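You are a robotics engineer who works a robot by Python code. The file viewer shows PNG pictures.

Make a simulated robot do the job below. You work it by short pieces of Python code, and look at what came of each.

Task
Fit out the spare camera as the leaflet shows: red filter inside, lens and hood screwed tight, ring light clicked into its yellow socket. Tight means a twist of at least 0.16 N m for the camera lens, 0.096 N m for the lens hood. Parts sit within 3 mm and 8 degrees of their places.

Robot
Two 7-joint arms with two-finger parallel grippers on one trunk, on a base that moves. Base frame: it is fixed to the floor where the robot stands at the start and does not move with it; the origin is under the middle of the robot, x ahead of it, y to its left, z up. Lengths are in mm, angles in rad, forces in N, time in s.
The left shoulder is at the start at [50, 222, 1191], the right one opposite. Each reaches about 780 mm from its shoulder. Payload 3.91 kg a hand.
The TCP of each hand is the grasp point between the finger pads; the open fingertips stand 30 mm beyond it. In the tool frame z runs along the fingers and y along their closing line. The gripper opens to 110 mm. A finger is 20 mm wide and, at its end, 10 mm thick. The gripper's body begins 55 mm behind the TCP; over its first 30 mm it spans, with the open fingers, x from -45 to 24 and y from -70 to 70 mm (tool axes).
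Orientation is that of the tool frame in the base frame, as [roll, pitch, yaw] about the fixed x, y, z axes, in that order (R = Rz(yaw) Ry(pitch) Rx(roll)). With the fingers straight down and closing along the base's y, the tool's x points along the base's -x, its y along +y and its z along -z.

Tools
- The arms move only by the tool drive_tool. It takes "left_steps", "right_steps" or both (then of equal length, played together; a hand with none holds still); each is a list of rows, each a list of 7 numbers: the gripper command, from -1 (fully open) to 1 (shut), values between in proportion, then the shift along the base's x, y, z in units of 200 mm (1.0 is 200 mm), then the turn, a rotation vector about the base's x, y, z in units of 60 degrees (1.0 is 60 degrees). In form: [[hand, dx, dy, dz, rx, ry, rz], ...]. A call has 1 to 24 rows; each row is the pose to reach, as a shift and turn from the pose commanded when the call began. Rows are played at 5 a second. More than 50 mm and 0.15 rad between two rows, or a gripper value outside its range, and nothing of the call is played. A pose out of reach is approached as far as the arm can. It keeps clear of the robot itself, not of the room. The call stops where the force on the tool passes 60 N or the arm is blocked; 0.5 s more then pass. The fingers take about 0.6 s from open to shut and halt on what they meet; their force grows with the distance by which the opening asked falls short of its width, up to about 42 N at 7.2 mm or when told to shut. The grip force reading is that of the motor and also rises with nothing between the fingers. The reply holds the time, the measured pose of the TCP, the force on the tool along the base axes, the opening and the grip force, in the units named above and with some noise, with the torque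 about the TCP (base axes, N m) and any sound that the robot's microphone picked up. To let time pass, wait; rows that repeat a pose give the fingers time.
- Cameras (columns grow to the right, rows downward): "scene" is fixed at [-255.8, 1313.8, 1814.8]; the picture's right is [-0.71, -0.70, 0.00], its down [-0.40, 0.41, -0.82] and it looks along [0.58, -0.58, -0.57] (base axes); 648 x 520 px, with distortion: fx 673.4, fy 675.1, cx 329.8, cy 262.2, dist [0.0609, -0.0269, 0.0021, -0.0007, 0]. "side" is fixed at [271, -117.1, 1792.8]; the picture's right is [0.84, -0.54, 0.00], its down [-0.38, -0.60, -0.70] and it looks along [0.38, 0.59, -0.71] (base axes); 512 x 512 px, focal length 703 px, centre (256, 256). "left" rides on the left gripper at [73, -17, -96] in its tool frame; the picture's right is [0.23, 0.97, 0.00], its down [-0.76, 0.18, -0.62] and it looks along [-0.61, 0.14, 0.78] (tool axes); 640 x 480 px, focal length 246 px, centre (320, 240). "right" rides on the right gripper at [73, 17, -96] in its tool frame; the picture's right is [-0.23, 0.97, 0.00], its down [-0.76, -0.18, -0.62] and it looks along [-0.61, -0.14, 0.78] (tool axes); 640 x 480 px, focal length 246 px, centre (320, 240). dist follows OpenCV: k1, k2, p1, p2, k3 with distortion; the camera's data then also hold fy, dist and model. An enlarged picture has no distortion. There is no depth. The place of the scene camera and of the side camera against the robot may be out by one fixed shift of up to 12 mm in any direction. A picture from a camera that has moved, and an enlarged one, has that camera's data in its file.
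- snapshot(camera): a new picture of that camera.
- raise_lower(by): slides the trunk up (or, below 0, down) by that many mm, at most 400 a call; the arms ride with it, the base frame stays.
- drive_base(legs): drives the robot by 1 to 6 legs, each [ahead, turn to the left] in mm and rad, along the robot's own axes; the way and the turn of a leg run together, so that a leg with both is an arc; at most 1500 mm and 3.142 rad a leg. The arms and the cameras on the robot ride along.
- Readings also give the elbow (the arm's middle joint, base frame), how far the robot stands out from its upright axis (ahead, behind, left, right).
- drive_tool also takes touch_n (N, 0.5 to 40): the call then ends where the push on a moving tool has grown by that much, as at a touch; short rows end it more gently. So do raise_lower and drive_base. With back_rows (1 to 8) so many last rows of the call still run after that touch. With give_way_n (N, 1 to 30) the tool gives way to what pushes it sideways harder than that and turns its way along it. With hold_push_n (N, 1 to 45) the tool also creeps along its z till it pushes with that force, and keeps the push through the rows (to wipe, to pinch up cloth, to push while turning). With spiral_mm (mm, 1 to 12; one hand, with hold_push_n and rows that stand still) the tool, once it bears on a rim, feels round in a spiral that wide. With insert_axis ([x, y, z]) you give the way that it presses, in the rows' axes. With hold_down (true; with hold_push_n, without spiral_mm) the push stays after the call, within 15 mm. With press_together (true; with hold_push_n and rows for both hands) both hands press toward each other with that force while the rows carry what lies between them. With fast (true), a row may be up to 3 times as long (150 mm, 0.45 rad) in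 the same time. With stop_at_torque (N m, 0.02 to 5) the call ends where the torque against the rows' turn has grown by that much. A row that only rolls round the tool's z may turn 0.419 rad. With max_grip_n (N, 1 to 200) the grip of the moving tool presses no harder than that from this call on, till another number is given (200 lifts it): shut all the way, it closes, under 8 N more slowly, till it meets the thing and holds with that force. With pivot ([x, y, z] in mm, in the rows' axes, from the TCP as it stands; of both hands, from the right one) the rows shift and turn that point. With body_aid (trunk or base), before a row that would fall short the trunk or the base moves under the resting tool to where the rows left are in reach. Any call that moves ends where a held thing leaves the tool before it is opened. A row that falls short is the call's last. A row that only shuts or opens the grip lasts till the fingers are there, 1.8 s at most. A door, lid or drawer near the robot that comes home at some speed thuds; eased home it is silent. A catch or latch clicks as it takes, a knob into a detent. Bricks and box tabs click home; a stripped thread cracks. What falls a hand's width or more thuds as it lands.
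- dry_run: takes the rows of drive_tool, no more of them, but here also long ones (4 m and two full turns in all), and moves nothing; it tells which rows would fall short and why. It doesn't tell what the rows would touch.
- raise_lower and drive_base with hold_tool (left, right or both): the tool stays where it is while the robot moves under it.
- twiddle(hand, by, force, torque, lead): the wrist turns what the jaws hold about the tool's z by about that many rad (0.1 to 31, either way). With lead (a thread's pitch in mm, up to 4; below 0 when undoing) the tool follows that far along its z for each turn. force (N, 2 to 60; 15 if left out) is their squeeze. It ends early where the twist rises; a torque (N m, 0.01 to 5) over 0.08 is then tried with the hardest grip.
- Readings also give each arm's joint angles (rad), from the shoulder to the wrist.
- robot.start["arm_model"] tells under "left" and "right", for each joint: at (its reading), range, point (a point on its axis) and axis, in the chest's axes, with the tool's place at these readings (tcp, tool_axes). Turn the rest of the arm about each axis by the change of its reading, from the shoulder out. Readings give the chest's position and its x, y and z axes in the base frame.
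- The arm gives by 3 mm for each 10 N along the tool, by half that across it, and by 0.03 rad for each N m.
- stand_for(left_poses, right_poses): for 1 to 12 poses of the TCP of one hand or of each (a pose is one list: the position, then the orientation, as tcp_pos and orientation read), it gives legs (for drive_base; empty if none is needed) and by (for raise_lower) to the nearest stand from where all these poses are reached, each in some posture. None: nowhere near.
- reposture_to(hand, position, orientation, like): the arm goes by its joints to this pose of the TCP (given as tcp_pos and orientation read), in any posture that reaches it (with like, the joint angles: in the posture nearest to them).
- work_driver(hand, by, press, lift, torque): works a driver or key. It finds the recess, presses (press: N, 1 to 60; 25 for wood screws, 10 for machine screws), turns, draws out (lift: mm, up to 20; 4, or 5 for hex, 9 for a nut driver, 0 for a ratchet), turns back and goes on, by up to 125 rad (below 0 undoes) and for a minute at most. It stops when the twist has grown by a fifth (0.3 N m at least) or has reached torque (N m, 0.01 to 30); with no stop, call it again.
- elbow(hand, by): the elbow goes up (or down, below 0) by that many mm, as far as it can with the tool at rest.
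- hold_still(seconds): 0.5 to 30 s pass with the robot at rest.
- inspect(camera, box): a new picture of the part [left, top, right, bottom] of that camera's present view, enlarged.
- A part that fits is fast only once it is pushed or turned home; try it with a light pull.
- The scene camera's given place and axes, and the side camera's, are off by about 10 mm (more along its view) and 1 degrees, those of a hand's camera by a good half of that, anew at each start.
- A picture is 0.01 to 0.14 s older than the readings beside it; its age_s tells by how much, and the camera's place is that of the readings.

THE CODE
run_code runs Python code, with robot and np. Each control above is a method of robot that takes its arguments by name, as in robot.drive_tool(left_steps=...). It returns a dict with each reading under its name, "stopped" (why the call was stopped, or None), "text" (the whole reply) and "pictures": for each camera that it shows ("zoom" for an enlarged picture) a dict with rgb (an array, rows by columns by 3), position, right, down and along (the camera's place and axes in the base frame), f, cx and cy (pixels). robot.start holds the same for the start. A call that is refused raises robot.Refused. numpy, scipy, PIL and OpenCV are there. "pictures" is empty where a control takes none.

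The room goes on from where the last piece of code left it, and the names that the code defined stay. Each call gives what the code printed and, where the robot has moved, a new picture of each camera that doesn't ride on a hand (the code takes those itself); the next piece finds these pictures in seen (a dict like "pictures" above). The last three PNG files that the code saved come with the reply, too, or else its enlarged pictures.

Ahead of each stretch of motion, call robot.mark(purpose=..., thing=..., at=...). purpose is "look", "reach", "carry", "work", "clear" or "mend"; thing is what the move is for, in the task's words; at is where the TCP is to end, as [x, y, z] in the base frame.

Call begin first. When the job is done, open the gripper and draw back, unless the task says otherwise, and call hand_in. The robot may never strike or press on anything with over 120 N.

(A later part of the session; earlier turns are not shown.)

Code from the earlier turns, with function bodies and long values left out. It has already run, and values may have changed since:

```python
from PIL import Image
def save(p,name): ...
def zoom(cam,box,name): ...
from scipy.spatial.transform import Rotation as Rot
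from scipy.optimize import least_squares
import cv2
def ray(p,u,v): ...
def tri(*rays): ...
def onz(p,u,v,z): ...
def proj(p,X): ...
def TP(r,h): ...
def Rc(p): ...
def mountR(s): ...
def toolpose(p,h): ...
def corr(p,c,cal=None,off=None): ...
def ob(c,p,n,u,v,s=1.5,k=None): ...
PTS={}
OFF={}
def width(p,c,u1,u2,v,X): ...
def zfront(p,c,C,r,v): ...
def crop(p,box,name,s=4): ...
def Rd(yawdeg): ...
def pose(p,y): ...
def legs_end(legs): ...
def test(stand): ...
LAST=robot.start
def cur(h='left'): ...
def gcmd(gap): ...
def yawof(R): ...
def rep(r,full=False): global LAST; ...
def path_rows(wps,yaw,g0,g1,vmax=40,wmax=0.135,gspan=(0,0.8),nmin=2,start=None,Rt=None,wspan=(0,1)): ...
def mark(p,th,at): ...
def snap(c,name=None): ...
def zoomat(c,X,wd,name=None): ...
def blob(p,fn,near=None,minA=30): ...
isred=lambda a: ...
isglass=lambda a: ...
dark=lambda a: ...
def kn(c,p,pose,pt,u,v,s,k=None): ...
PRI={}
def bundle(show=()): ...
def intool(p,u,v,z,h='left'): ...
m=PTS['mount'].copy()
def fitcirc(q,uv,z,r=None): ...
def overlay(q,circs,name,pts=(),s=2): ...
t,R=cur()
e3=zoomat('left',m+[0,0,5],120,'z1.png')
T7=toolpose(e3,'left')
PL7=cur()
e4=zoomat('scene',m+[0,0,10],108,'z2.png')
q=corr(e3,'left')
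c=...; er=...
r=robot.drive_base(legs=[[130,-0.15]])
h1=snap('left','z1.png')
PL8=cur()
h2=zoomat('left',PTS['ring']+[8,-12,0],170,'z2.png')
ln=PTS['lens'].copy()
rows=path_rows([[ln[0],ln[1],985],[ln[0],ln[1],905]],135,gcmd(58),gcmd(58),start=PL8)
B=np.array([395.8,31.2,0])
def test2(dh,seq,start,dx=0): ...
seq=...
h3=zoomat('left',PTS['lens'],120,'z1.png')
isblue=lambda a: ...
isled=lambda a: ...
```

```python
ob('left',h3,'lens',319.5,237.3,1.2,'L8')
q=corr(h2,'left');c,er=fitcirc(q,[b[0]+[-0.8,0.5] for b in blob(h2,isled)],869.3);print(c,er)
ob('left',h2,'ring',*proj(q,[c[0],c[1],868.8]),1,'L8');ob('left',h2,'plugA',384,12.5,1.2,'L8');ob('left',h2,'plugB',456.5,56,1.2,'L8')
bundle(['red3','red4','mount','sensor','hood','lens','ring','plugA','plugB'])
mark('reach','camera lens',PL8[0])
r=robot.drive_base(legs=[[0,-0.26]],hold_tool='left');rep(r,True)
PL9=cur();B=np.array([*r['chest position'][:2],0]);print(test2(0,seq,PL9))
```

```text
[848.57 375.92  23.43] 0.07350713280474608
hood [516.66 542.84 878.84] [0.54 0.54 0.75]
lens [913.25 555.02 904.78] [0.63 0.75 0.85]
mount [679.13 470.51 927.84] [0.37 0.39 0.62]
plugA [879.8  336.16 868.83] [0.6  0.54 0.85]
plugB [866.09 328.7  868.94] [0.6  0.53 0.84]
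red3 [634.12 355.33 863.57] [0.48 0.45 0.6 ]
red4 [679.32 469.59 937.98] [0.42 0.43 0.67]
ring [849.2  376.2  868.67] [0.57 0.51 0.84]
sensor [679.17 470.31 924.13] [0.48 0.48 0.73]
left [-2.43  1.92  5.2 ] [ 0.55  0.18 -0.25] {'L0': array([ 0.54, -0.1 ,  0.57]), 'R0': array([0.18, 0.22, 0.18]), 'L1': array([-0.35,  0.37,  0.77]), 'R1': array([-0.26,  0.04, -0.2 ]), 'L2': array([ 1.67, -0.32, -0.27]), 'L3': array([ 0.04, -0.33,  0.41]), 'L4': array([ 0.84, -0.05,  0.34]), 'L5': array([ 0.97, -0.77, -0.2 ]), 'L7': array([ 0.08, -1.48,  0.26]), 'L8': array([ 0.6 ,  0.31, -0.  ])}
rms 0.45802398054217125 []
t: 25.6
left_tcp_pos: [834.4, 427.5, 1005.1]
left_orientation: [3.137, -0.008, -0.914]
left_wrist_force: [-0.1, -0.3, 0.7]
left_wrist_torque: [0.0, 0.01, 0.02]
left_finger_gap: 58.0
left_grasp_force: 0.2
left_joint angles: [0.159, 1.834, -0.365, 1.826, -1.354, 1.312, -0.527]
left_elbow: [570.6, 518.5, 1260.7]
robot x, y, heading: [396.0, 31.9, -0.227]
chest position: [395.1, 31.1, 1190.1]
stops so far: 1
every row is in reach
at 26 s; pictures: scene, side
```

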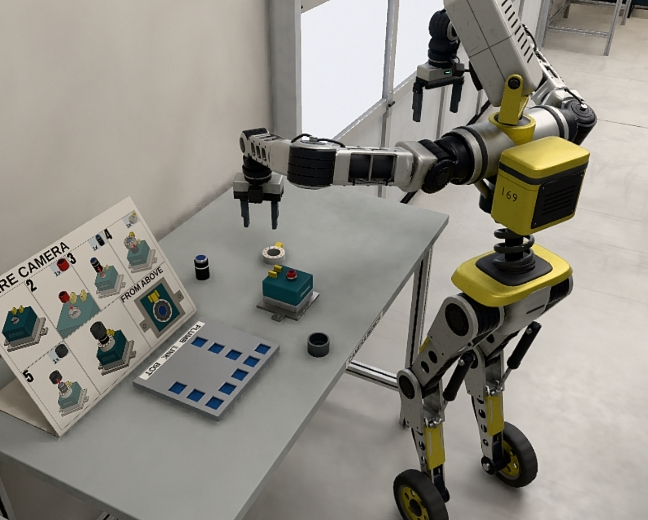

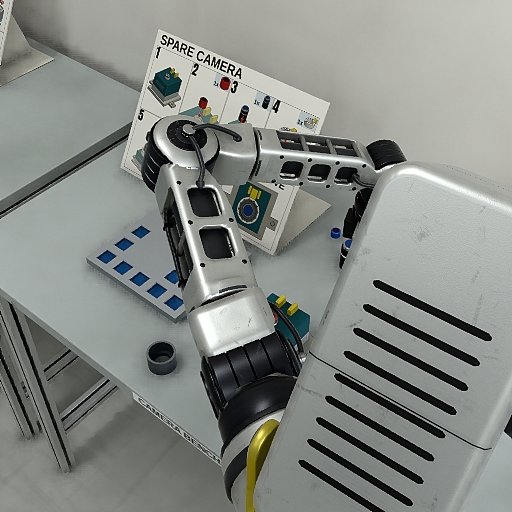

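```python
ln=PTS['lens'].copy();G=np.array([ln[0],ln[1],901.])
mark('reach','camera lens',G)
rows=path_rows([[ln[0],ln[1],975],[ln[0],ln[1],945]],130,gcmd(58),gcmd(58),start=PL9,vmax=35)
r=robot.drive_tool(left_steps=rows);rep(r)
i1=zoomat('left',ln,120,'z1.png');T10=toolpose(i1,'left');PL10=cur();PRI['L10']=PL10[0]-T10[0]
i2=zoomat('scene',ln,108,'z2.png')
print(r['left_joint angles'],T10[0],blob(i1,isblue,minA=2000),blob(i2,isblue,minA=300),proj(corr(i1,'left'),ln),proj(corr(i2,'scene'),ln))
```

```text
t 27.6 tcp [917.2 553.4 944.9] yaw 130.0 z [0.002, 0.0017, -1.0] F [0.1, 0.6, 0.0] T [0.02, 0.03, 0.01] gap 58.0 gf 0.0 stop None {"left joints allow a turn about the tool's z of": [1.92, -4.712], 'stops so far': 1}
[-0.963, 1.936, 0.337, 1.018, -1.007, 1.155, -1.084] [915.68 555.36 943.76] [(array([314.3, 248.6]), array([173. , 203.3]), 111)] [(array([321.7, 260.1]), array([29.5, 56.4]), 84)] [321.25 241.25] [321.73 260.48]
at 28 s; pictures: scene, side, z1.png, z2.png
```

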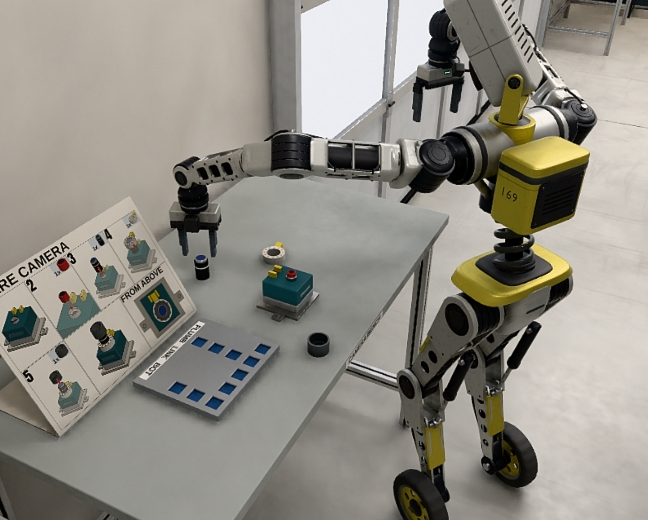

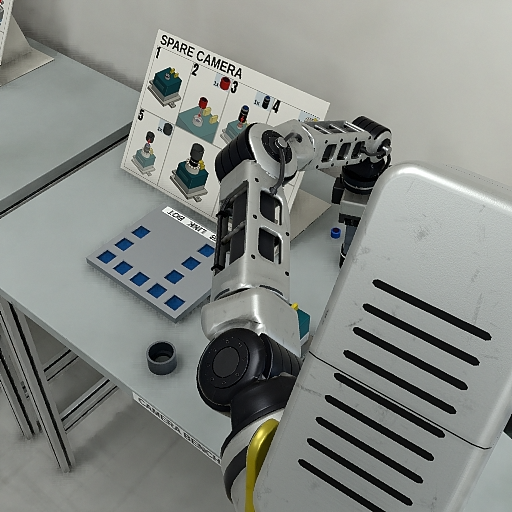

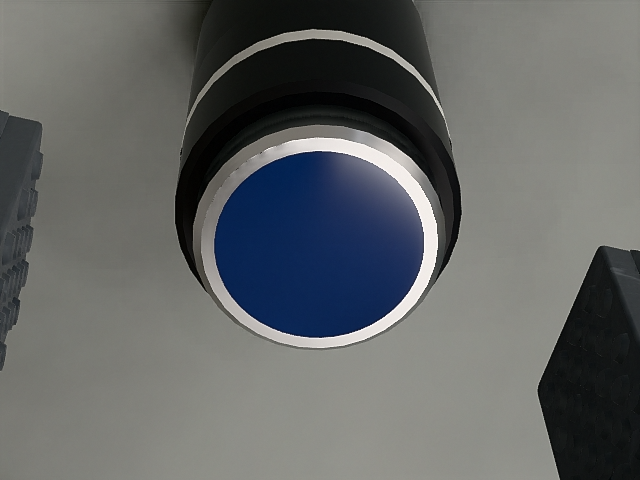

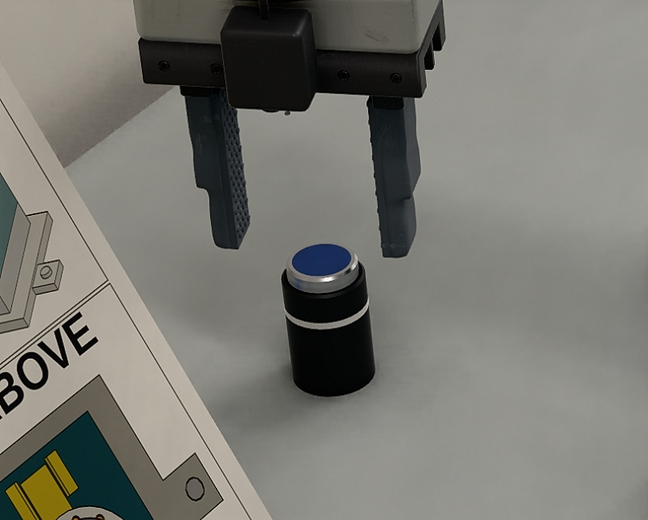

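```python
def edgepts(p,c,r0,r1,angs,sign=0,ch=None):
    a=np.asarray(p['rgb']).astype(np.float32);g=a.mean(-1) if ch is None else ch(a).astype(np.float32);g=cv2.GaussianBlur(g,(0,0),0.8);out=[]
    for t in np.radians(angs):
        s=np.linspace(0,1,200);rx=r0[0]+(r1[0]-r0[0])*s;ry=r0[1]+(r1[1]-r0[1])*s
        u=c[0]+rx*np.cos(t);v=c[1]+ry*np.sin(t)
        val=cv2.remap(g,(u-0.5).astype(np.float32)[None],(v-0.5).astype(np.float32)[None],cv2.INTER_LINEAR)[0]
        d=np.gradient(val);i=np.argmax(np.abs(d) if sign==0 else sign*d);out.append((u[i],v[i]))
    return out
q=corr(i1,'left');uv=edgepts(i1,(319.5,244),(92,80),(113,101),np.arange(0,360,15),1)
c,er=fitcirc(q,uv,ln[2]);print(c,er);ul=proj(q,[c[0],c[1],ln[2]])
ob('left',i1,'lens',*ul,1,'L10');ob('scene',i2,'lens',321.7,260.1,1)
kn('left',i1,T10,(10,29,30),600,245,3);kn('left',i1,T10,(-10,29,30),537,390,3);kn('left',i1,T10,(10,-29,30),42,122,3)
bundle(['lens','mount'])
t=T10[0]+OFF['L10'];ln=PTS['lens'].copy();G=np.array([ln[0],ln[1],901.]);print(t,G)
rows=path_rows([[G[0],G[1],925],G],None,gcmd(58),gcmd(48),start=(t,T10[1]),vmax=20);print(robot.dry_run(left_steps=rows)['text'])
r=robot.drive_tool(left_steps=rows);rep(r)
i3=zoomat('left',ln-[0,0,20],170,'z1.png');T11=toolpose(i3,'left');PL11=cur();PRI['L11']=PL11[0]-T11[0]
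i4=zoomat('scene',ln,108,'z2.png');print(r['left_joint angles'],T11[0],blob(i3,isblue,minA=2000))
for x in blob(i3,isblue,minA=2000): print(intool(i3,*x[0],PL11[0][2]-ln[2]))
```

```text
[912.58 555.78  11.9 ] 0.0446715800094033
lens [913.19 554.96 904.75] [0.48 0.53 0.71]
mount [679.1  470.51 927.75] [0.36 0.36 0.6 ]
left [-2.46  1.85  5.39] [ 0.54  0.18 -0.23] {'L0': array([ 0.51, -0.06,  0.57]), 'R0': array([0.19, 0.23, 0.19]), 'L1': array([-0.41,  0.38,  0.77]), 'R1': array([-0.26,  0.04, -0.22]), 'L2': array([ 1.68, -0.31, -0.29]), 'L3': array([ 0.02, -0.35,  0.42]), 'L4': array([ 0.81, -0.06,  0.35]), 'L5': array([ 0.95, -0.8 , -0.2 ]), 'L7': array([ 0.07, -1.51,  0.26]), 'L8': array([0.59, 0.28, 0.08]), 'L10': array([ 0.83, -1.  ,  0.53])}
rms 0.48275721153257406 []
[916.51 554.36 944.29] [913.19 554.96 901.  ]
every row is in reach
t 28.8 tcp [910.2 555.9 901.1] yaw 130.0 z [-0.0008, 0.0019, -1.0] F [-0.4, -0.4, 0.0] T [-0.02, -0.02, 0.02] gap 49.2 gf 0.1 stop None {"left joints allow a turn about the tool's z of": [1.92, -4.538], 'stops so far': 1}
[-1.119, 1.944, 0.363, 1.004, -0.942, 1.045, -1.114] [909.47 554.86 900.97] [(array([325.2, 279. ]), array([ 64.9, 166.6]), 93)]
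[ 9.29 -3.74 -3.72]
at 29 s; pictures: scene, side, z1.png, z2.png
```

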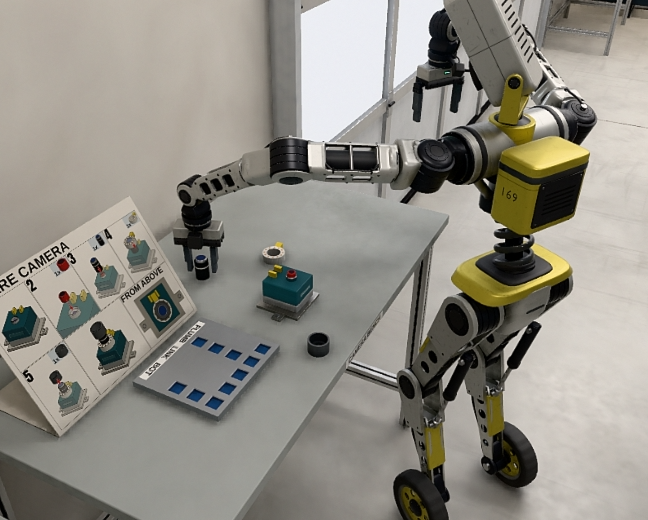

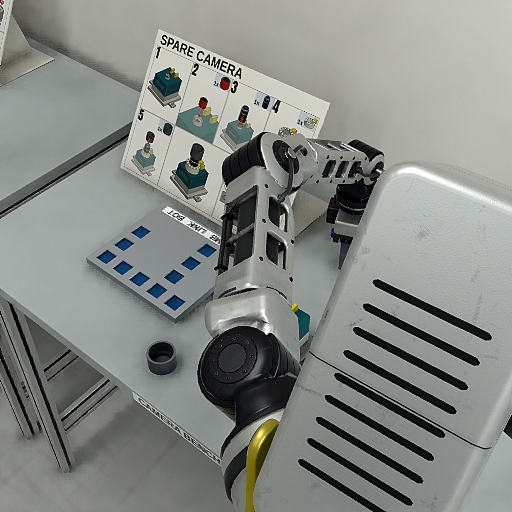

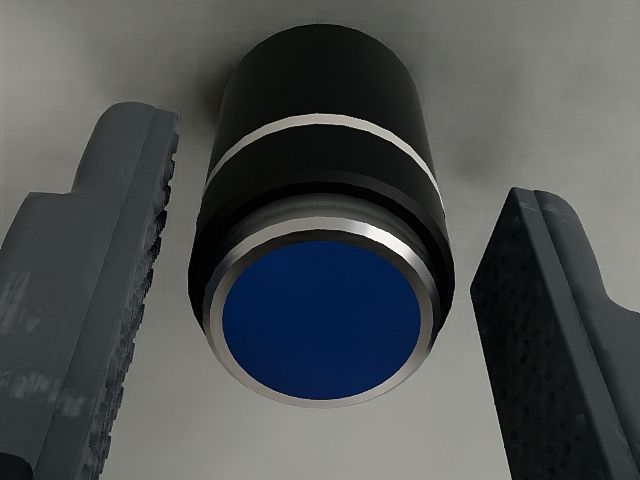

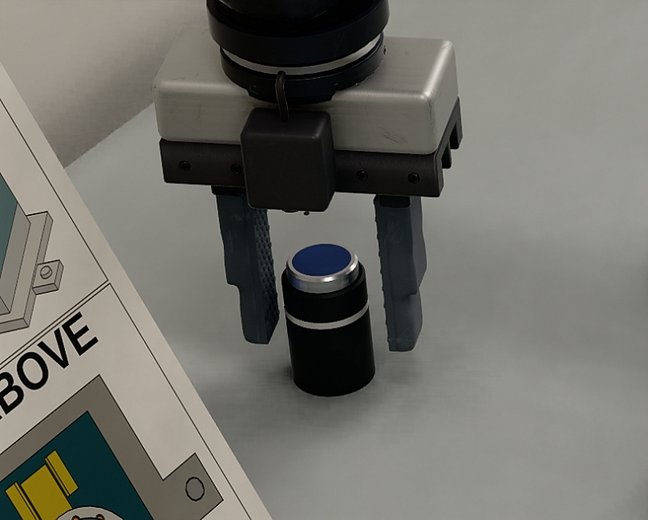

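```python
def toolcam(p,h='left'):
    t,R=toolpose(p,h);q=corr(p,h)
    q['position']=R.T@(q['position']-t)
    for k in('right','down','along'): q[k]=R.T@q[k]
    return q
blu=lambda a:a[...,2]-a[...,0]
uv=edgepts(i3,(321.5,320),(90,70),(106,87),np.arange(0,360,15),-1,blu)
for z in(-5,-3.7,-2.5): print(z,fitcirc(toolcam(i3),uv,z))
print(T11[1]@np.r_[fitcirc(toolcam(i3),uv,-3.7)[0][:2],0])
```

```text
-5 (array([ 3.57, -2.8 , 11.71]), np.float64(0.057670429815933844))
-3.7 (array([ 2.62, -2.58, 11.89]), np.float64(0.05852298555267588))
-2.5 (array([ 1.74, -2.36, 12.05]), np.float64(0.05930995950858531))
[ 3.66 -0.35  0.  ]
at 29 s; pictures: none, as the robot has not moved
```

```python
print(LAST['chest position'],LAST['robot x, y, heading'])
r=robot.drive_tool(left_steps=[[gcmd(44),3.3/200,-0.35/200,0,0,0,0]]);rep(r);print(r['chest position'],r['left_joint angles'])
i5=zoomat('left',ln-[0,0,20],170,'z1.png');T12=toolpose(i5,'left');PL12=cur();PRI['L12']=PL12[0]-T12[0]
def ringfit(q,p,C,rad,ch=None,sign=0,w=1.0,angs=np.arange(0,360,10),it=3,fixr=False):
    a=np.asarray(p['rgb']).astype(np.float32);g=cv2.GaussianBlur((a.mean(-1) if ch is None else ch(a)).astype(np.float32),(0,0),0.8);C=np.array(C,float)
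    for k in range(it):
        P=[]
        for t in np.radians(angs):
            rr=rad+np.linspace(-w,w,80);X=np.c_[C[0]+rr*np.cos(t),C[1]+rr*np.sin(t),np.full(80,C[2])];uv=(proj(q,X)-0.5).astype(np.float32)
            val=cv2.remap(g,uv[None,:,0].copy(),uv[None,:,1].copy(),cv2.INTER_CUBIC)[0];d=np.convolve(np.gradient(val),np.ones(5)/5,'same')
            P.append(X[np.argmax(np.abs(d) if sign==0 else sign*d),:2])
        P=np.array(P)
        s=least_squares(lambda x:np.linalg.norm(P-x[:2],axis=1)-(rad if fixr else x[2]),[*C[:2],rad],loss='cauchy',f_scale=0.15);C[:2]=s.x[:2]
    return C,round(s.x[2],2),round(float(np.median(np.abs(s.fun))),3)
print(ringfit(toolcam(i5),i5,[0,0,-3.7],11.9,blu,-1,w=3.5))
```

```text
[395.7, 32.3, 1190.3] [396.0, 31.9, -0.227]
t 29.5 tcp [914.6 554.4 901.1] yaw 129.9 z [0.0007, 0.0032, -1.0] F [-0.3, 0.1, -0.2] T [-0.01, 0.0, -0.01] gap 45.2 gf 0.1 stop None {"left joints allow a turn about the tool's z of": [1.92, -4.538], 'stops so far': 1}
[397.1, 32.5, 1190.1] [-1.127, 1.977, 0.326, 0.977, -0.88, 1.035, -1.138]
(array([-0.97,  0.8 , -3.7 ]), np.float64(11.86), 0.002)
at 30 s; pictures: scene, side, z1.png
```

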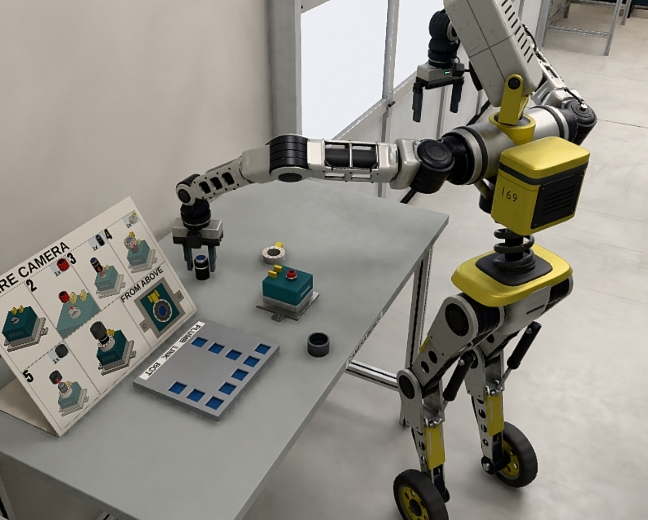

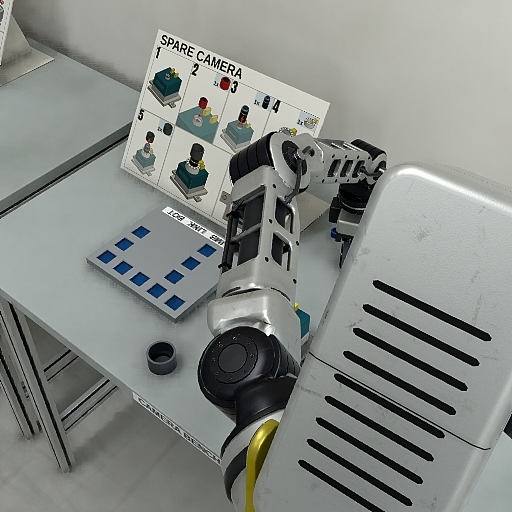

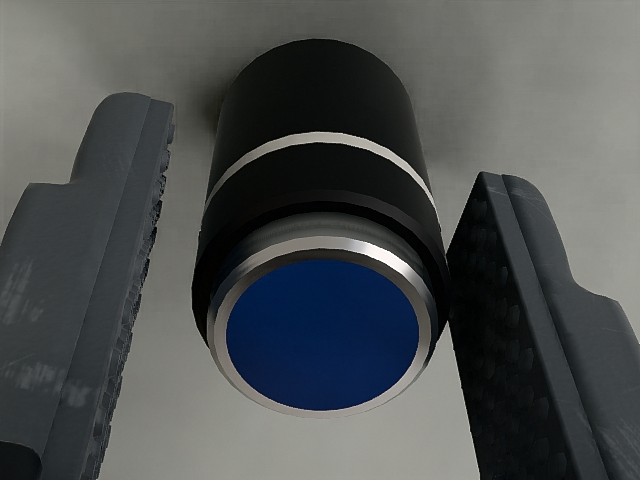

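```python
r=robot.drive_tool(left_steps=[[1,-0.7/200,0,0,0,0,0]],max_grip_n=32);rep(r)
if r['left_grasp_force']<15: r=robot.hold_still(seconds=0.5);rep(r)
assert 29<r['left_finger_gap']<36
i6=zoomat('left',ln-[0,0,20],170);print(ringfit(toolcam(i6),i6,[0,0,-3.7],11.9,blu,-1,w=3.5))
m=PTS['mount'].copy()
mark('carry','camera lens',[m[0],m[1],977])
rows=path_rows([[ln[0]-3,ln[1],950],[ln[0]-90,ln[1]-30,1012],[m[0],m[1],1012],[m[0],m[1],999]],222,1,1,vmax=32);print(len(rows),robot.dry_run(left_steps=rows)['text'])
r=robot.drive_tool(left_steps=rows);rep(r);print(r['chest position'],r['left_joint angles'])
j1=zoomat('left',m+[0,0,35],170,'z1.png');T13=toolpose(j1,'left');PL13=cur();PRI['L13']=PL13[0]-T13[0]
j2=zoomat('scene',m+[0,0,20],108,'z2.png');j3=zoomat('left',m+[0,0,5],106,'z3.png')
print(T13[0],ringfit(toolcam(j1),j1,[0,0,-3.7],11.9,blu,-1,w=3.5))
```

```text
t 30.5 tcp [912.9 555.4 902. ] yaw 130.0 z [0.0007, 0.0032, -1.0] F [0.0, 0.1, 0.6] T [-0.03, -0.01, -0.02] gap 32.8 gf 29.5 stop None {"left joints allow a turn about the tool's z of": [1.92, -4.538], 'stops so far': 1}
(array([ 0.05,  0.09, -3.7 ]), np.float64(11.87), 0.014)
14 every row is in reach
t 33.8 tcp [678.3 469.7 996.7] yaw 222.0 z [-0.0014, -0.0074, -1.0] F [0.4, -0.5, -0.8] T [0.01, -0.02, -0.02] gap 32.8 gf 29.5 stop None {"left joints allow a turn about the tool's z of": [3.84, -2.443], 'stops so far': 1}
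[397.1, 32.8, 1189.8] [0.342, 2.438, -1.108, 2.218, -1.033, 0.726, 0.721]
[676.81 469.45 998.12] (array([ 0.03,  0.1 , -3.7 ]), np.float64(11.87), 0.012)
at 34 s; pictures: scene, side, z1.png, z2.png, z3.png
```

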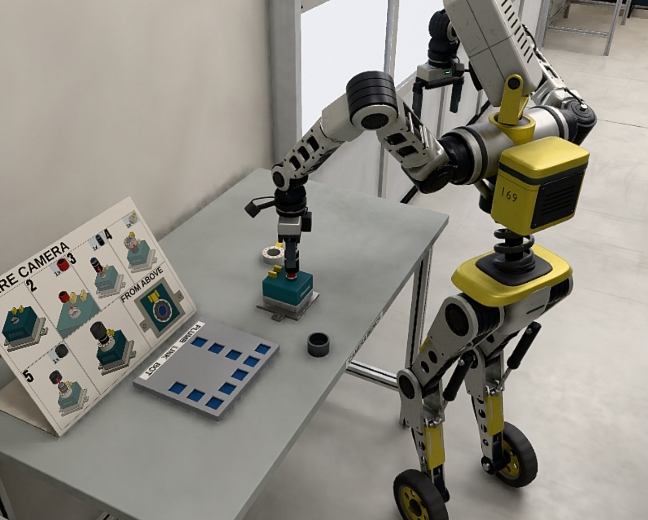

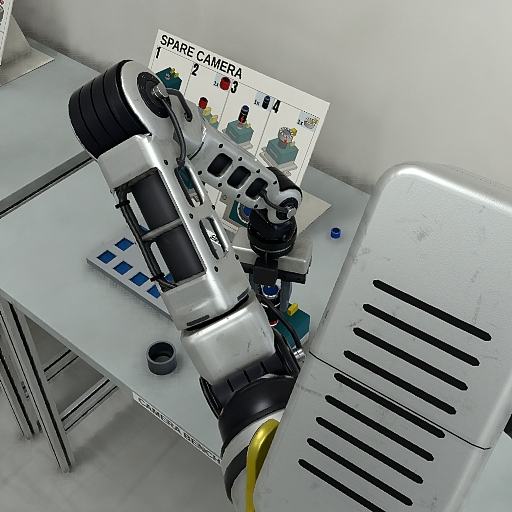

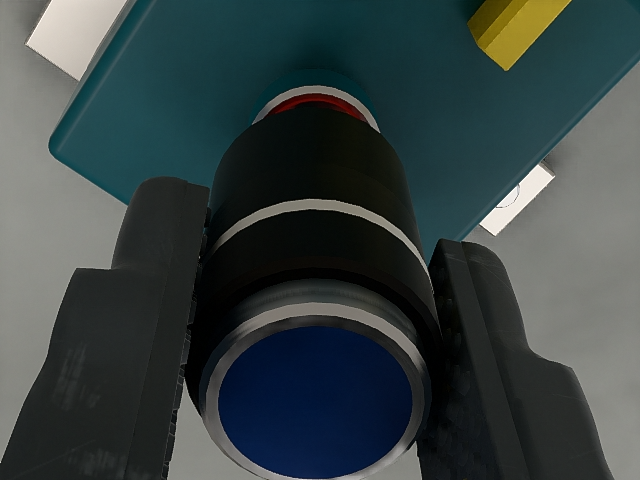

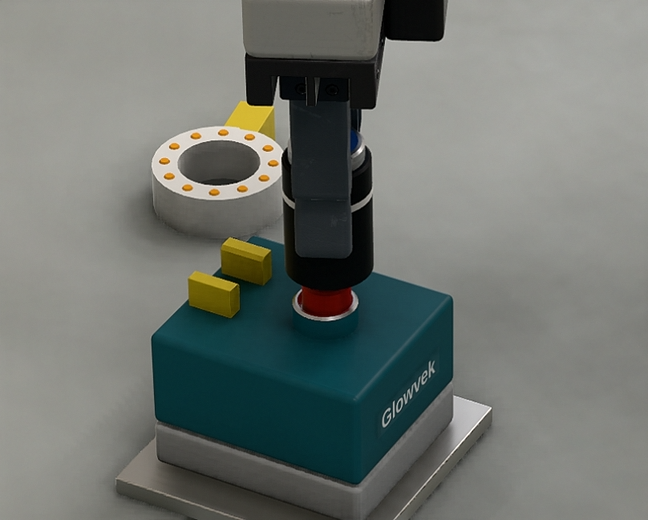

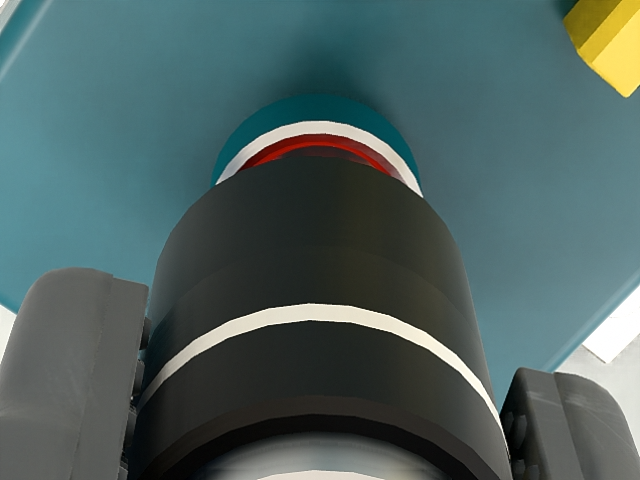

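```python
qt=toolcam(j3);zt=PL13[0][2]-927.0
uv=[(218,184),(232,160),(255,138),(285,124),(315,121),(345,123),(375,136),(400,158),(415,180),(423,198)]
c,er=fitcirc(qt,uv,zt,12.65);print(c,er,fitcirc(qt,uv,zt))
C=ringfit(qt,j3,[c[0],c[1],zt],12.65,lambda a:a[...,0],-1,w=0.6,angs=np.arange(-70,50,5),fixr=True);print(C,'base offset',T13[1]@C[0]-T13[1]@np.array([0,0,51.5]))
print('lens bottom',fitcirc(qt,[(165,243),(185,211),(218,184),(245,169),(285,158),(320,156),(360,164),(395,180),(425,201),(450,234)],51,17))
qs=corr(j2,'scene')
def lat(q,u,v,X):
    o,d=ray(q,u,v);n=np.cross(d,[0,0,1]);n/=np.linalg.norm(n);return n,(X-o)@n
n,a=lat(qs,329.8,265,m);n2,b=lat(qs,325.3,303,m);print('scene: move along',n,a-b)
j4=zoomat('side',m+[0,0,25],86,'z1.png')
```

```text
[1.74 0.58] 0.21550409124958847 (array([ 2.02,  0.54, 12.43]), np.float64(0.1216360762195805))
(array([ 1.73,  0.62, 70.41]), np.float64(12.65), 0.02) base offset [  1.67   0.59 -18.92]
lens bottom (array([ 0.27, -0.13]), np.float64(0.17887524752006456))
scene: move along [-0.67 -0.74  0.  ] -2.010629181131896
at 34 s; pictures: z1.png
```

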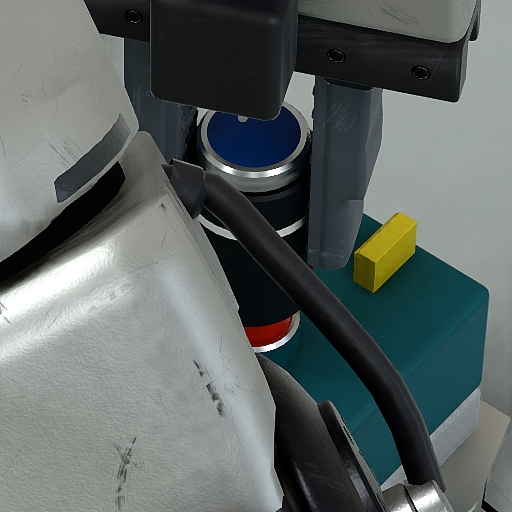

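```python
U=np.pi/3
rows=[[1,1.8/200,0.5/200,-z/200,0.006/U,0,0] for z in (3,7,11,15,18,20,21.5,23,24.5,26,27.5)]
r=robot.drive_tool(left_steps=rows,touch_n=4);rep(r);print(r['chest position'])
k1=zoomat('left',m+[0,0,25],170,'z1.png');T14=toolpose(k1,'left')
k2=zoomat('scene',m+[0,0,20],108,'z2.png');k3=zoomat('side',m+[0,0,25],86,'z3.png')
print(T14[0],ringfit(toolcam(k1),k1,[0,0,-3.7],11.9,blu,-1,w=3.5))
```

```text
t 35.7 tcp [679.2 471.7 981.7] yaw 222.2 z [-0.0002, 0.0047, -1.0] F [-0.3, 0.3, 0.7] T [0.0, -0.01, 0.03] gap 32.8 gf 29.6 stop stopped in row 7 (left hand): the force on the tool changed by as much as was asked; the commanded pose now lies on the row's line, as far along as the tool got {"left joints allow a turn about the tool's z of": [3.84, -2.618], 'stops so far': 1, 'stopped in row 7 (left hand)': "the force on the tool changed by as much as was asked; the commanded pose now lies on the row's line, as far along as the tool got"}
[397.0, 32.6, 1189.8]
[679.9  470.93 982.08] (array([ 0.  ,  0.08, -3.7 ]), np.float64(11.89), 0.026)
at 36 s; pictures: scene, side, z1.png, z2.png, z3.png
```

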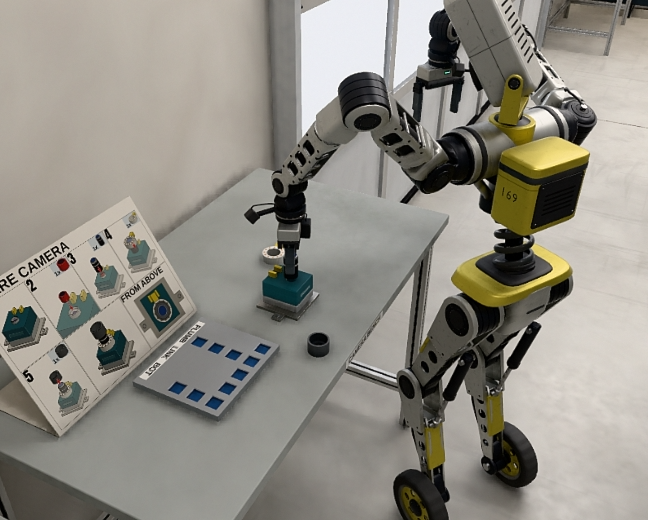

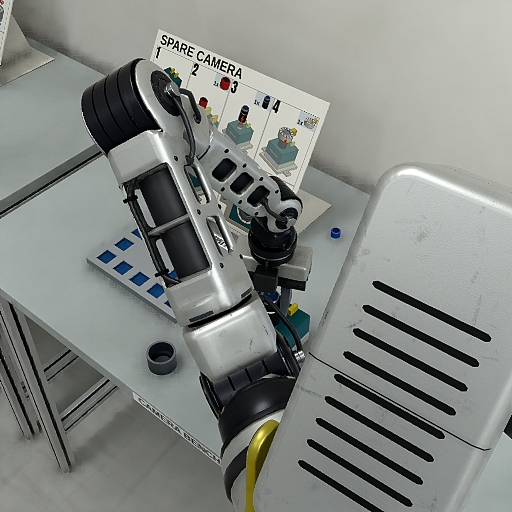

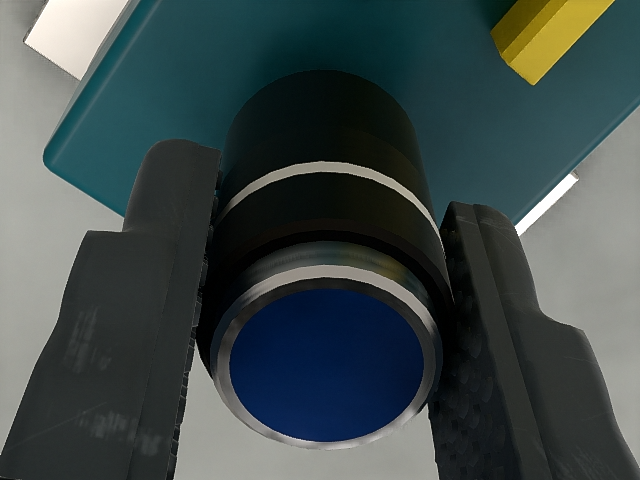

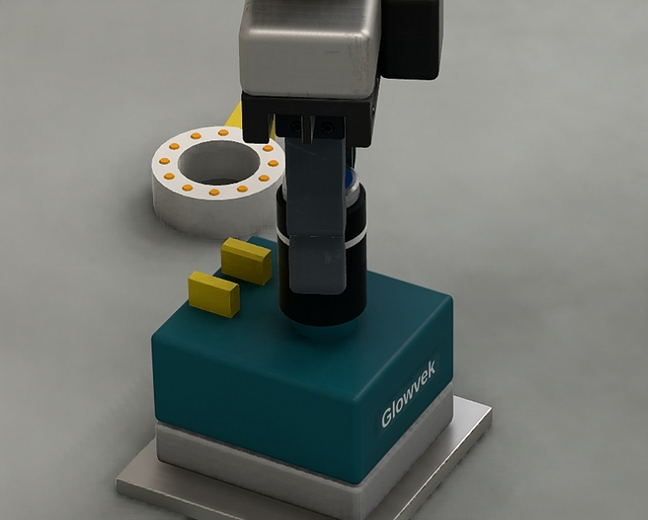

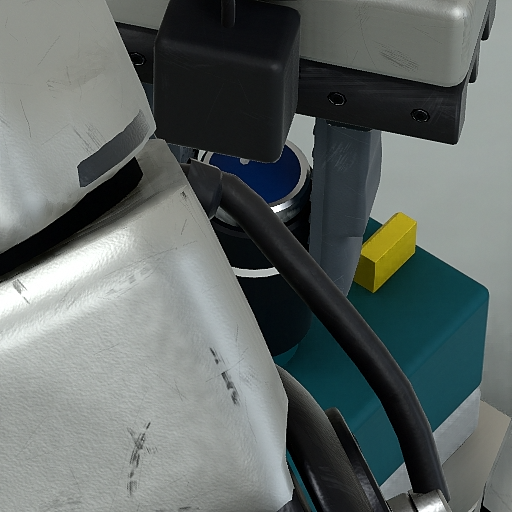

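```python
qs=corr(k2,'scene')
def sil(p,v,u0,u1):
    g=np.asarray(p['rgb']).astype(float).mean(-1)[v-2:v+3].mean(0);d=np.diff(g)
    def pk(u,s):
        w=np.arange(u-6,u+7);x=np.clip(s*d[w],0,None)**2;return (x*(w+1)).sum()/x.sum()
    return pk(u0,-1),pk(u1,1)
s=sil(k2,298,279,366);print(s,sil(j2,262,286,373))
n,a=lat(qs,np.mean(s),298,m);n2,b=lat(qs,325.3,303,m);print('scene: move along',n,a-b)
print('bottom z',zfront(k2,'scene',m,17,326),zfront(j2,'scene',m,17,291),'mount foot',zfront(j2,'scene',m,12.65,337),'on table',zfront(i2,'scene',ln,17,396))
for p,uv in((j1,[(506,71),(480,46),(470,33)]),(k1,[(532,86),(504,59),(494,45)])):
    t,R=toolpose(p,'left');zz={id(j1):PL13[0][2],id(k1):981.9}[id(p)]
    q=corr(p,'left',off=np.array([0,0,zz-t[2]]));print(onz(q,*uv[0],931.5)-(t+R@[0,0,51]))
```

```text
(np.float64(279.64442003591546), np.float64(366.5664227468997)) (np.float64(286.24144158642457), np.float64(373.55456905786457))
scene: move along [-0.67 -0.74  0.  ] 0.8038897398956801
bottom z 928.543447740208 944.8576732624031 mount foot 920.2417166305564 on table 848.7214674979248
[ 37.79  -4.07 -15.62]
[36.04 -6.55  0.42]
at 36 s; pictures: none, as the robot has not moved
```

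```python
rows=[[1,0.1/200,-0.8/200,-z/200,-0.002/U,0,0] for z in (0.3,1.2,2.2,3.2,4.2,5.2,6.2,7.2,8.2,9.2)]
r=robot.drive_tool(left_steps=rows,touch_n=6);rep(r);print(r['chest position'])
k1=zoomat('left',m+[0,0,25],170,'z1.png');T14=toolpose(k1,'left')
k2=zoomat('scene',m+[0,0,20],108,'z2.png')
def lensscene(p,v=298):
    qs=corr(p,'scene');s=sil(p,v,281,368);n,a=lat(qs,np.mean(s),v,m);n2,b=lat(qs,325.3,303,m)
    g=np.asarray(p['rgb']).astype(float)[:,320:330,2].mean(1);d=np.diff(g);w=np.arange(315,356);i=w[np.argmax(d[w])];w=np.arange(i-2,i+3);x=np.clip(d[w],0,None)**2;vb=(x*(w+1)).sum()/x.sum()
    print('lateral',round(a-b,2),'vb',round(vb,1),'bottom z',round(zfront(p,'scene',m,17,vb),2))
lensscene(k2);print(T14[0],ringfit(toolcam(k1),k1,[0,0,-3.7],11.9,blu,-1,w=3.5))
```

```text
t 38.3 tcp [680.1 470.5 973.6] yaw 222.1 z [-0.0031, 0.002, -1.0] F [-0.9, 1.5, 1.1] T [-0.01, 0.09, 0.0] gap 32.8 gf 29.1 stop stopped in row 10 (left hand): the force on the tool changed by as much as was asked; the commanded pose now lies on the row's line, as far along as the tool got {"left joints allow a turn about the tool's z of": [3.84, -2.793], 'stops so far': 1, 'stopped in row 10 (left hand)': "the force on the tool changed by as much as was asked; the commanded pose now lies on the row's line, as far along as the tool got"}
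[397.0, 32.6, 1189.7]
lateral -0.09 vb 346.9 bottom z 918.72
[678.79 470.15 974.6 ] (array([-0.01, -0.  , -3.7 ]), np.float64(11.86), 0.004)
at 38 s; pictures: scene, side, z1.png, z2.png
```

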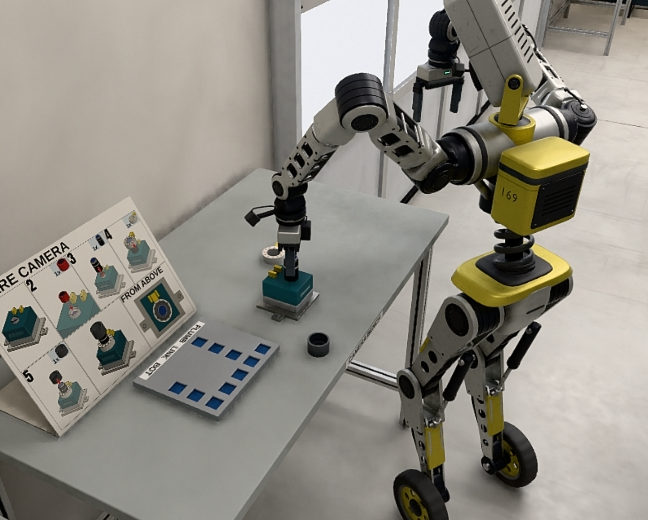

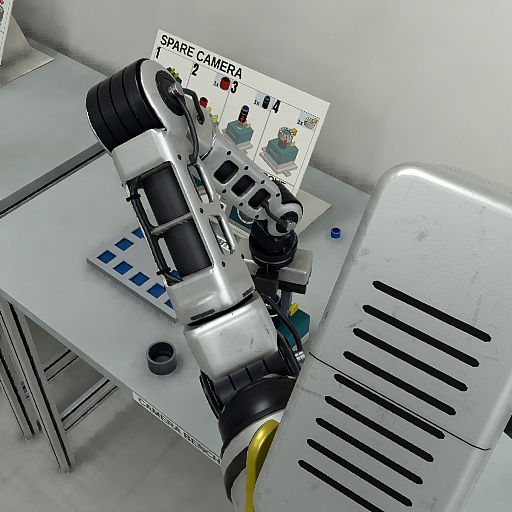

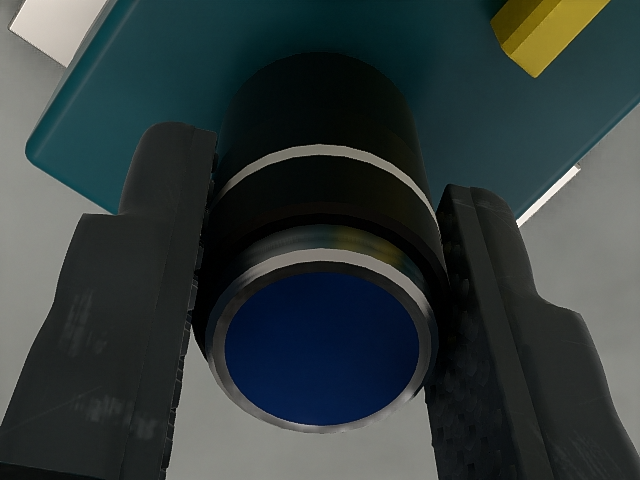

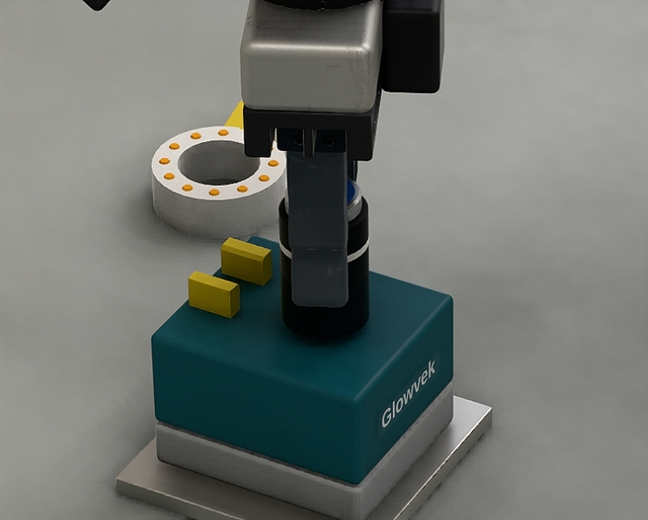

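```python
def band(p,u0=352,u1=360,v0=225,v1=285):
    g=np.asarray(p['rgb']).astype(float).mean(-1)[v0:v1,u0:u1].mean(1);x=np.clip(g-0.5*g.max(),0,None);return v0+0.5+(x*np.arange(len(g))).sum()/x.sum()
print('band',band(k2))
mark('work','camera lens',[m[0],m[1],972])
r=robot.twiddle(hand='left',by=9.5,force=12,torque=0.22,lead=1.2);rep(r,True)
k4=zoomat('left',m+[0,0,25],170,'z1.png');T15=toolpose(k4,'left')
k5=zoomat('scene',m+[0,0,20],108,'z2.png');print('band',band(k5),T15[0])
```

```text
band 255.26352561805805
t: 58.2
left_tcp_pos: [680.3, 470.1, 974.2]
left_orientation: [-3.138, 0.004, -2.483]
left_wrist_force: [0.2, 0.2, 0.6]
left_mean force: [0.12, 0.0, 0.14]
left_wrist_torque: [0.01, -0.01, 0.01]
left_finger_gap: 51.3
left_grasp_force: 0.0
left_joint angles: [0.644, 2.278, -1.244, 2.211, -1.333, 0.899, -2.302]
left_elbow: [449.2, 492.5, 1336.9]
robot x, y, heading: [396.0, 31.9, -0.227]
chest position: [397.1, 32.5, 1189.7]
stops so far: 1
fingers rolled: 9.495
strokes: 4
band 257.8615147512109 [680.78 470.65 973.54]
at 58 s; pictures: scene, side, z1.png, z2.png
```

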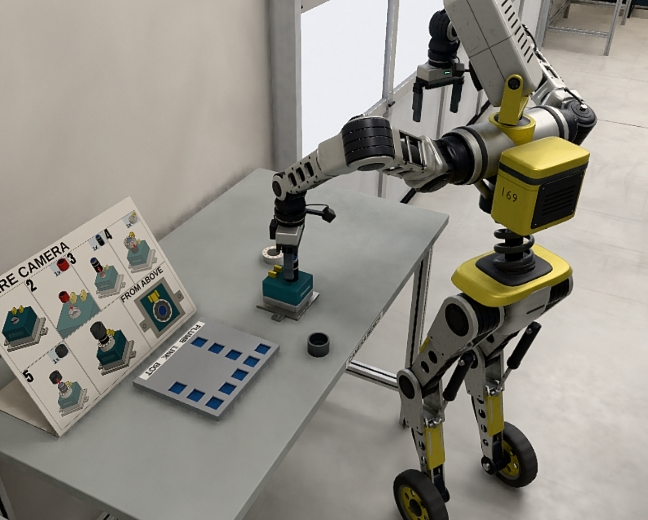

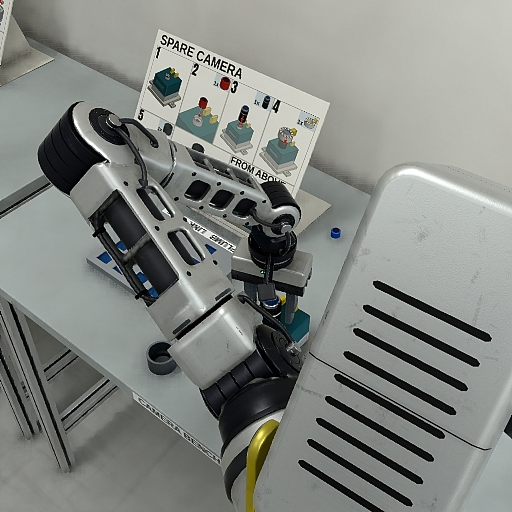

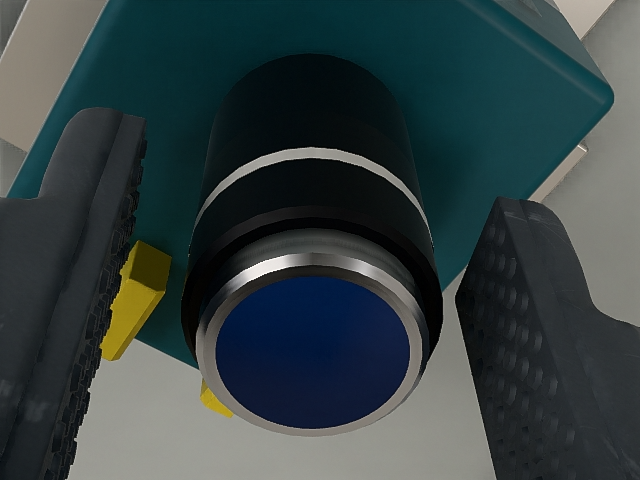

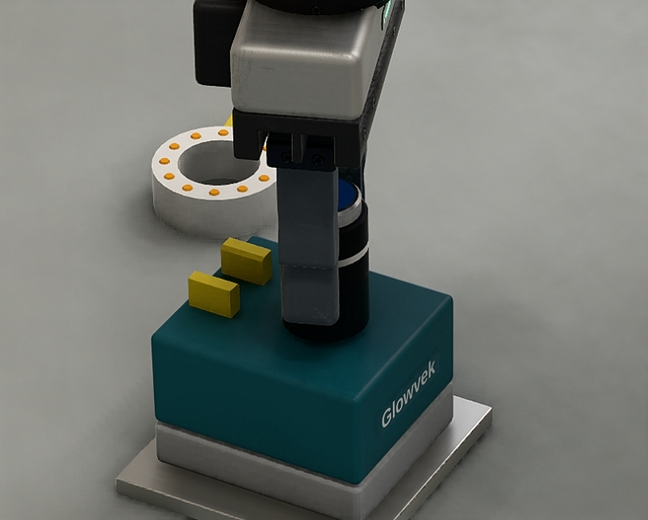

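```python
r=robot.twiddle(hand='left',by=12,force=12,torque=0.22,lead=0.8);rep(r,True)
k4=zoomat('left',m+[0,0,25],170,'z1.png');T15=toolpose(k4,'left')
k6=zoomat('scene',m+[0,0,20],108,'z2.png');print('band',band(k6),T15[0])
```

```text
t: 90.1
left_tcp_pos: [680.0, 470.7, 973.1]
left_orientation: [-3.136, -0.007, -1.928]
left_wrist_force: [0.1, -0.2, -0.3]
left_mean force: [-0.13, -0.06, 0.04]
left_wrist_torque: [-0.02, 0.0, -0.01]
left_finger_gap: 51.3
left_grasp_force: 0.2
left_joint angles: [0.592, 2.285, -1.227, 2.203, -1.295, 0.866, -1.773]
left_elbow: [455.2, 488.4, 1346.0]
robot x, y, heading: [396.0, 31.9, -0.227]
chest position: [397.0, 32.6, 1189.8]
stops so far: 1
fingers rolled: 12.008
strokes: 5
band 252.67829549980087 [679.61 470.21 973.61]
at 90 s; pictures: scene, side, z1.png, z2.png
```

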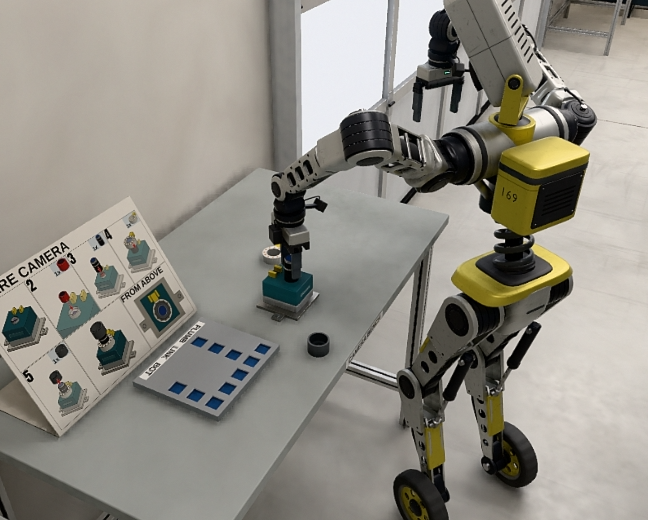

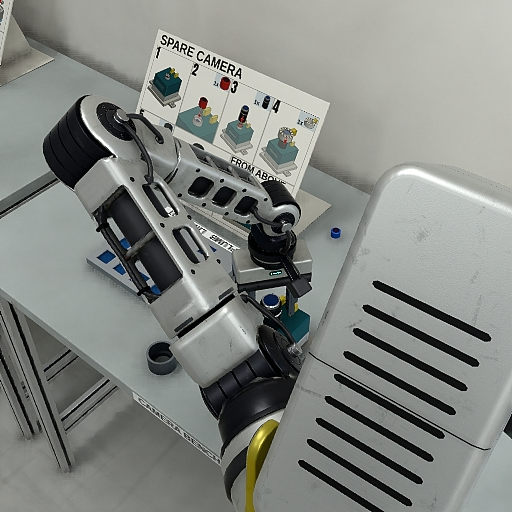

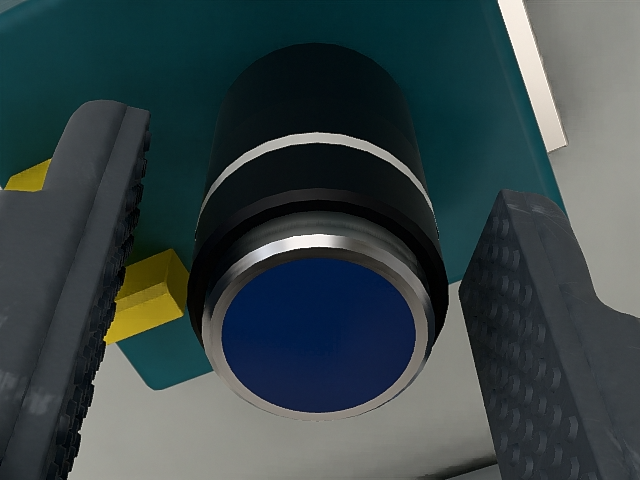

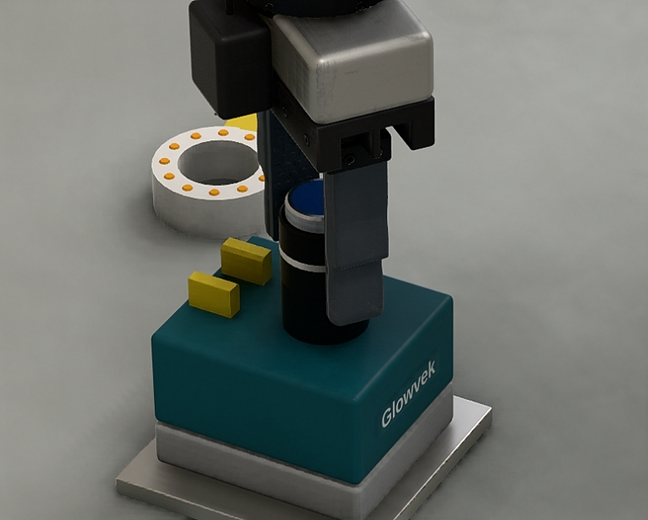

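```python
def strip(ps,box,name,s=4,gam=0.5):
    ims=[cv2.resize((255*(np.asarray(p['rgb'])[box[1]:box[3],box[0]:box[2]]/255.)**gam).astype(np.uint8),None,fx=s,fy=s,interpolation=cv2.INTER_CUBIC) for p in ps]
    Image.fromarray(np.hstack(ims)).save(name)
strip([k2,k5,k6],(270,170,380,360),'z1.png')
for p in(k2,k5,k6):
    print(np.asarray(p['rgb']).astype(float)[332:350,318:332,1].mean(1).round(0))
def bandz(p,u0,u1,v0=225,v1=285):
    v=band(p,u0,u1,v0,v1);o,d=ray(corr(p,'scene'),(u0+u1)/2,v)
    a=d[:2]@d[:2];b=2*d[:2]@(o[:2]-m[:2]);c=(o[:2]-m[:2])@(o[:2]-m[:2])-17**2;return o[2]+d[2]*(-b-np.sqrt(b*b-4*a*c))/2/a
print(bandz(k2,350,354),bandz(k5,350,354),bandz(k5,342,346),bandz(k6,296,300,245),bandz(k6,316,320,245))
print(LAST['text'])
k7=zoomat('side',m+[0,0,25],86,'z2.png')
```

```text
[ 4.  5.  4.  4.  4.  4.  5.  7.  8.  8.  9. 10. 13. 16. 22. 28. 33. 37.]
[ 3.  3.  3.  3.  3.  4.  3.  3.  3.  4.  6.  9. 10. 12. 16. 19. 22. 26.]
[ 4.  4.  4.  4.  4.  4.  4.  3.  3.  3.  3.  3.  5. 17. 25. 24. 27. 28.]
957.6198824197696 956.4108583910215 958.4271021444185 954.8959681246408 954.9540891757919
t: 90.1
left_tcp_pos: [680.0, 470.7, 973.1]
left_orientation: [-3.136, -0.007, -1.928]
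left_wrist_force: [0.1, -0.2, -0.3]
left_mean force: [-0.13, -0.06, 0.04]
left_wrist_torque: [-0.02, 0.0, -0.01]
left_finger_gap: 51.3
left_grasp_force: 0.2
left_joint angles: [0.592, 2.285, -1.227, 2.203, -1.295, 0.866, -1.773]
left_elbow: [455.2, 488.4, 1346.0]
right_tcp_pos: [670.4, -21.7, 1210.7]
right_orientation: [3.139, -0.002, 2.912]
right_wrist_force: [0.1, -0.2, -0.4]
right_mean force: [-0.04, -0.05, -0.02]
right_wrist_torque: [0.01, -0.01, 0.0]
right_finger_gap: 109.9
right_grasp_force: 0.1
right_joint angles: [1.979, 0.199, -1.229, 1.833, -1.052, 1.84, -1.365]
right_elbow: [646.0, -294.9, 1315.1]
trunk travel left (down, up): [-433.0, 50.0]
robot x, y, heading: [396.0, 31.9, -0.227]
stands out: [384.0, 293.0, 540.0, 320.0]
chest position: [397.0, 32.6, 1189.8]
chest axes: [[0.9738, -0.2273, 0.0], [0.2273, 0.9738, 0.0], [0.0, 0.0, 1.0]]
stops so far: 1
fingers rolled: 12.008
strokes: 5
at 90 s; pictures: z1.png, z2.png
```

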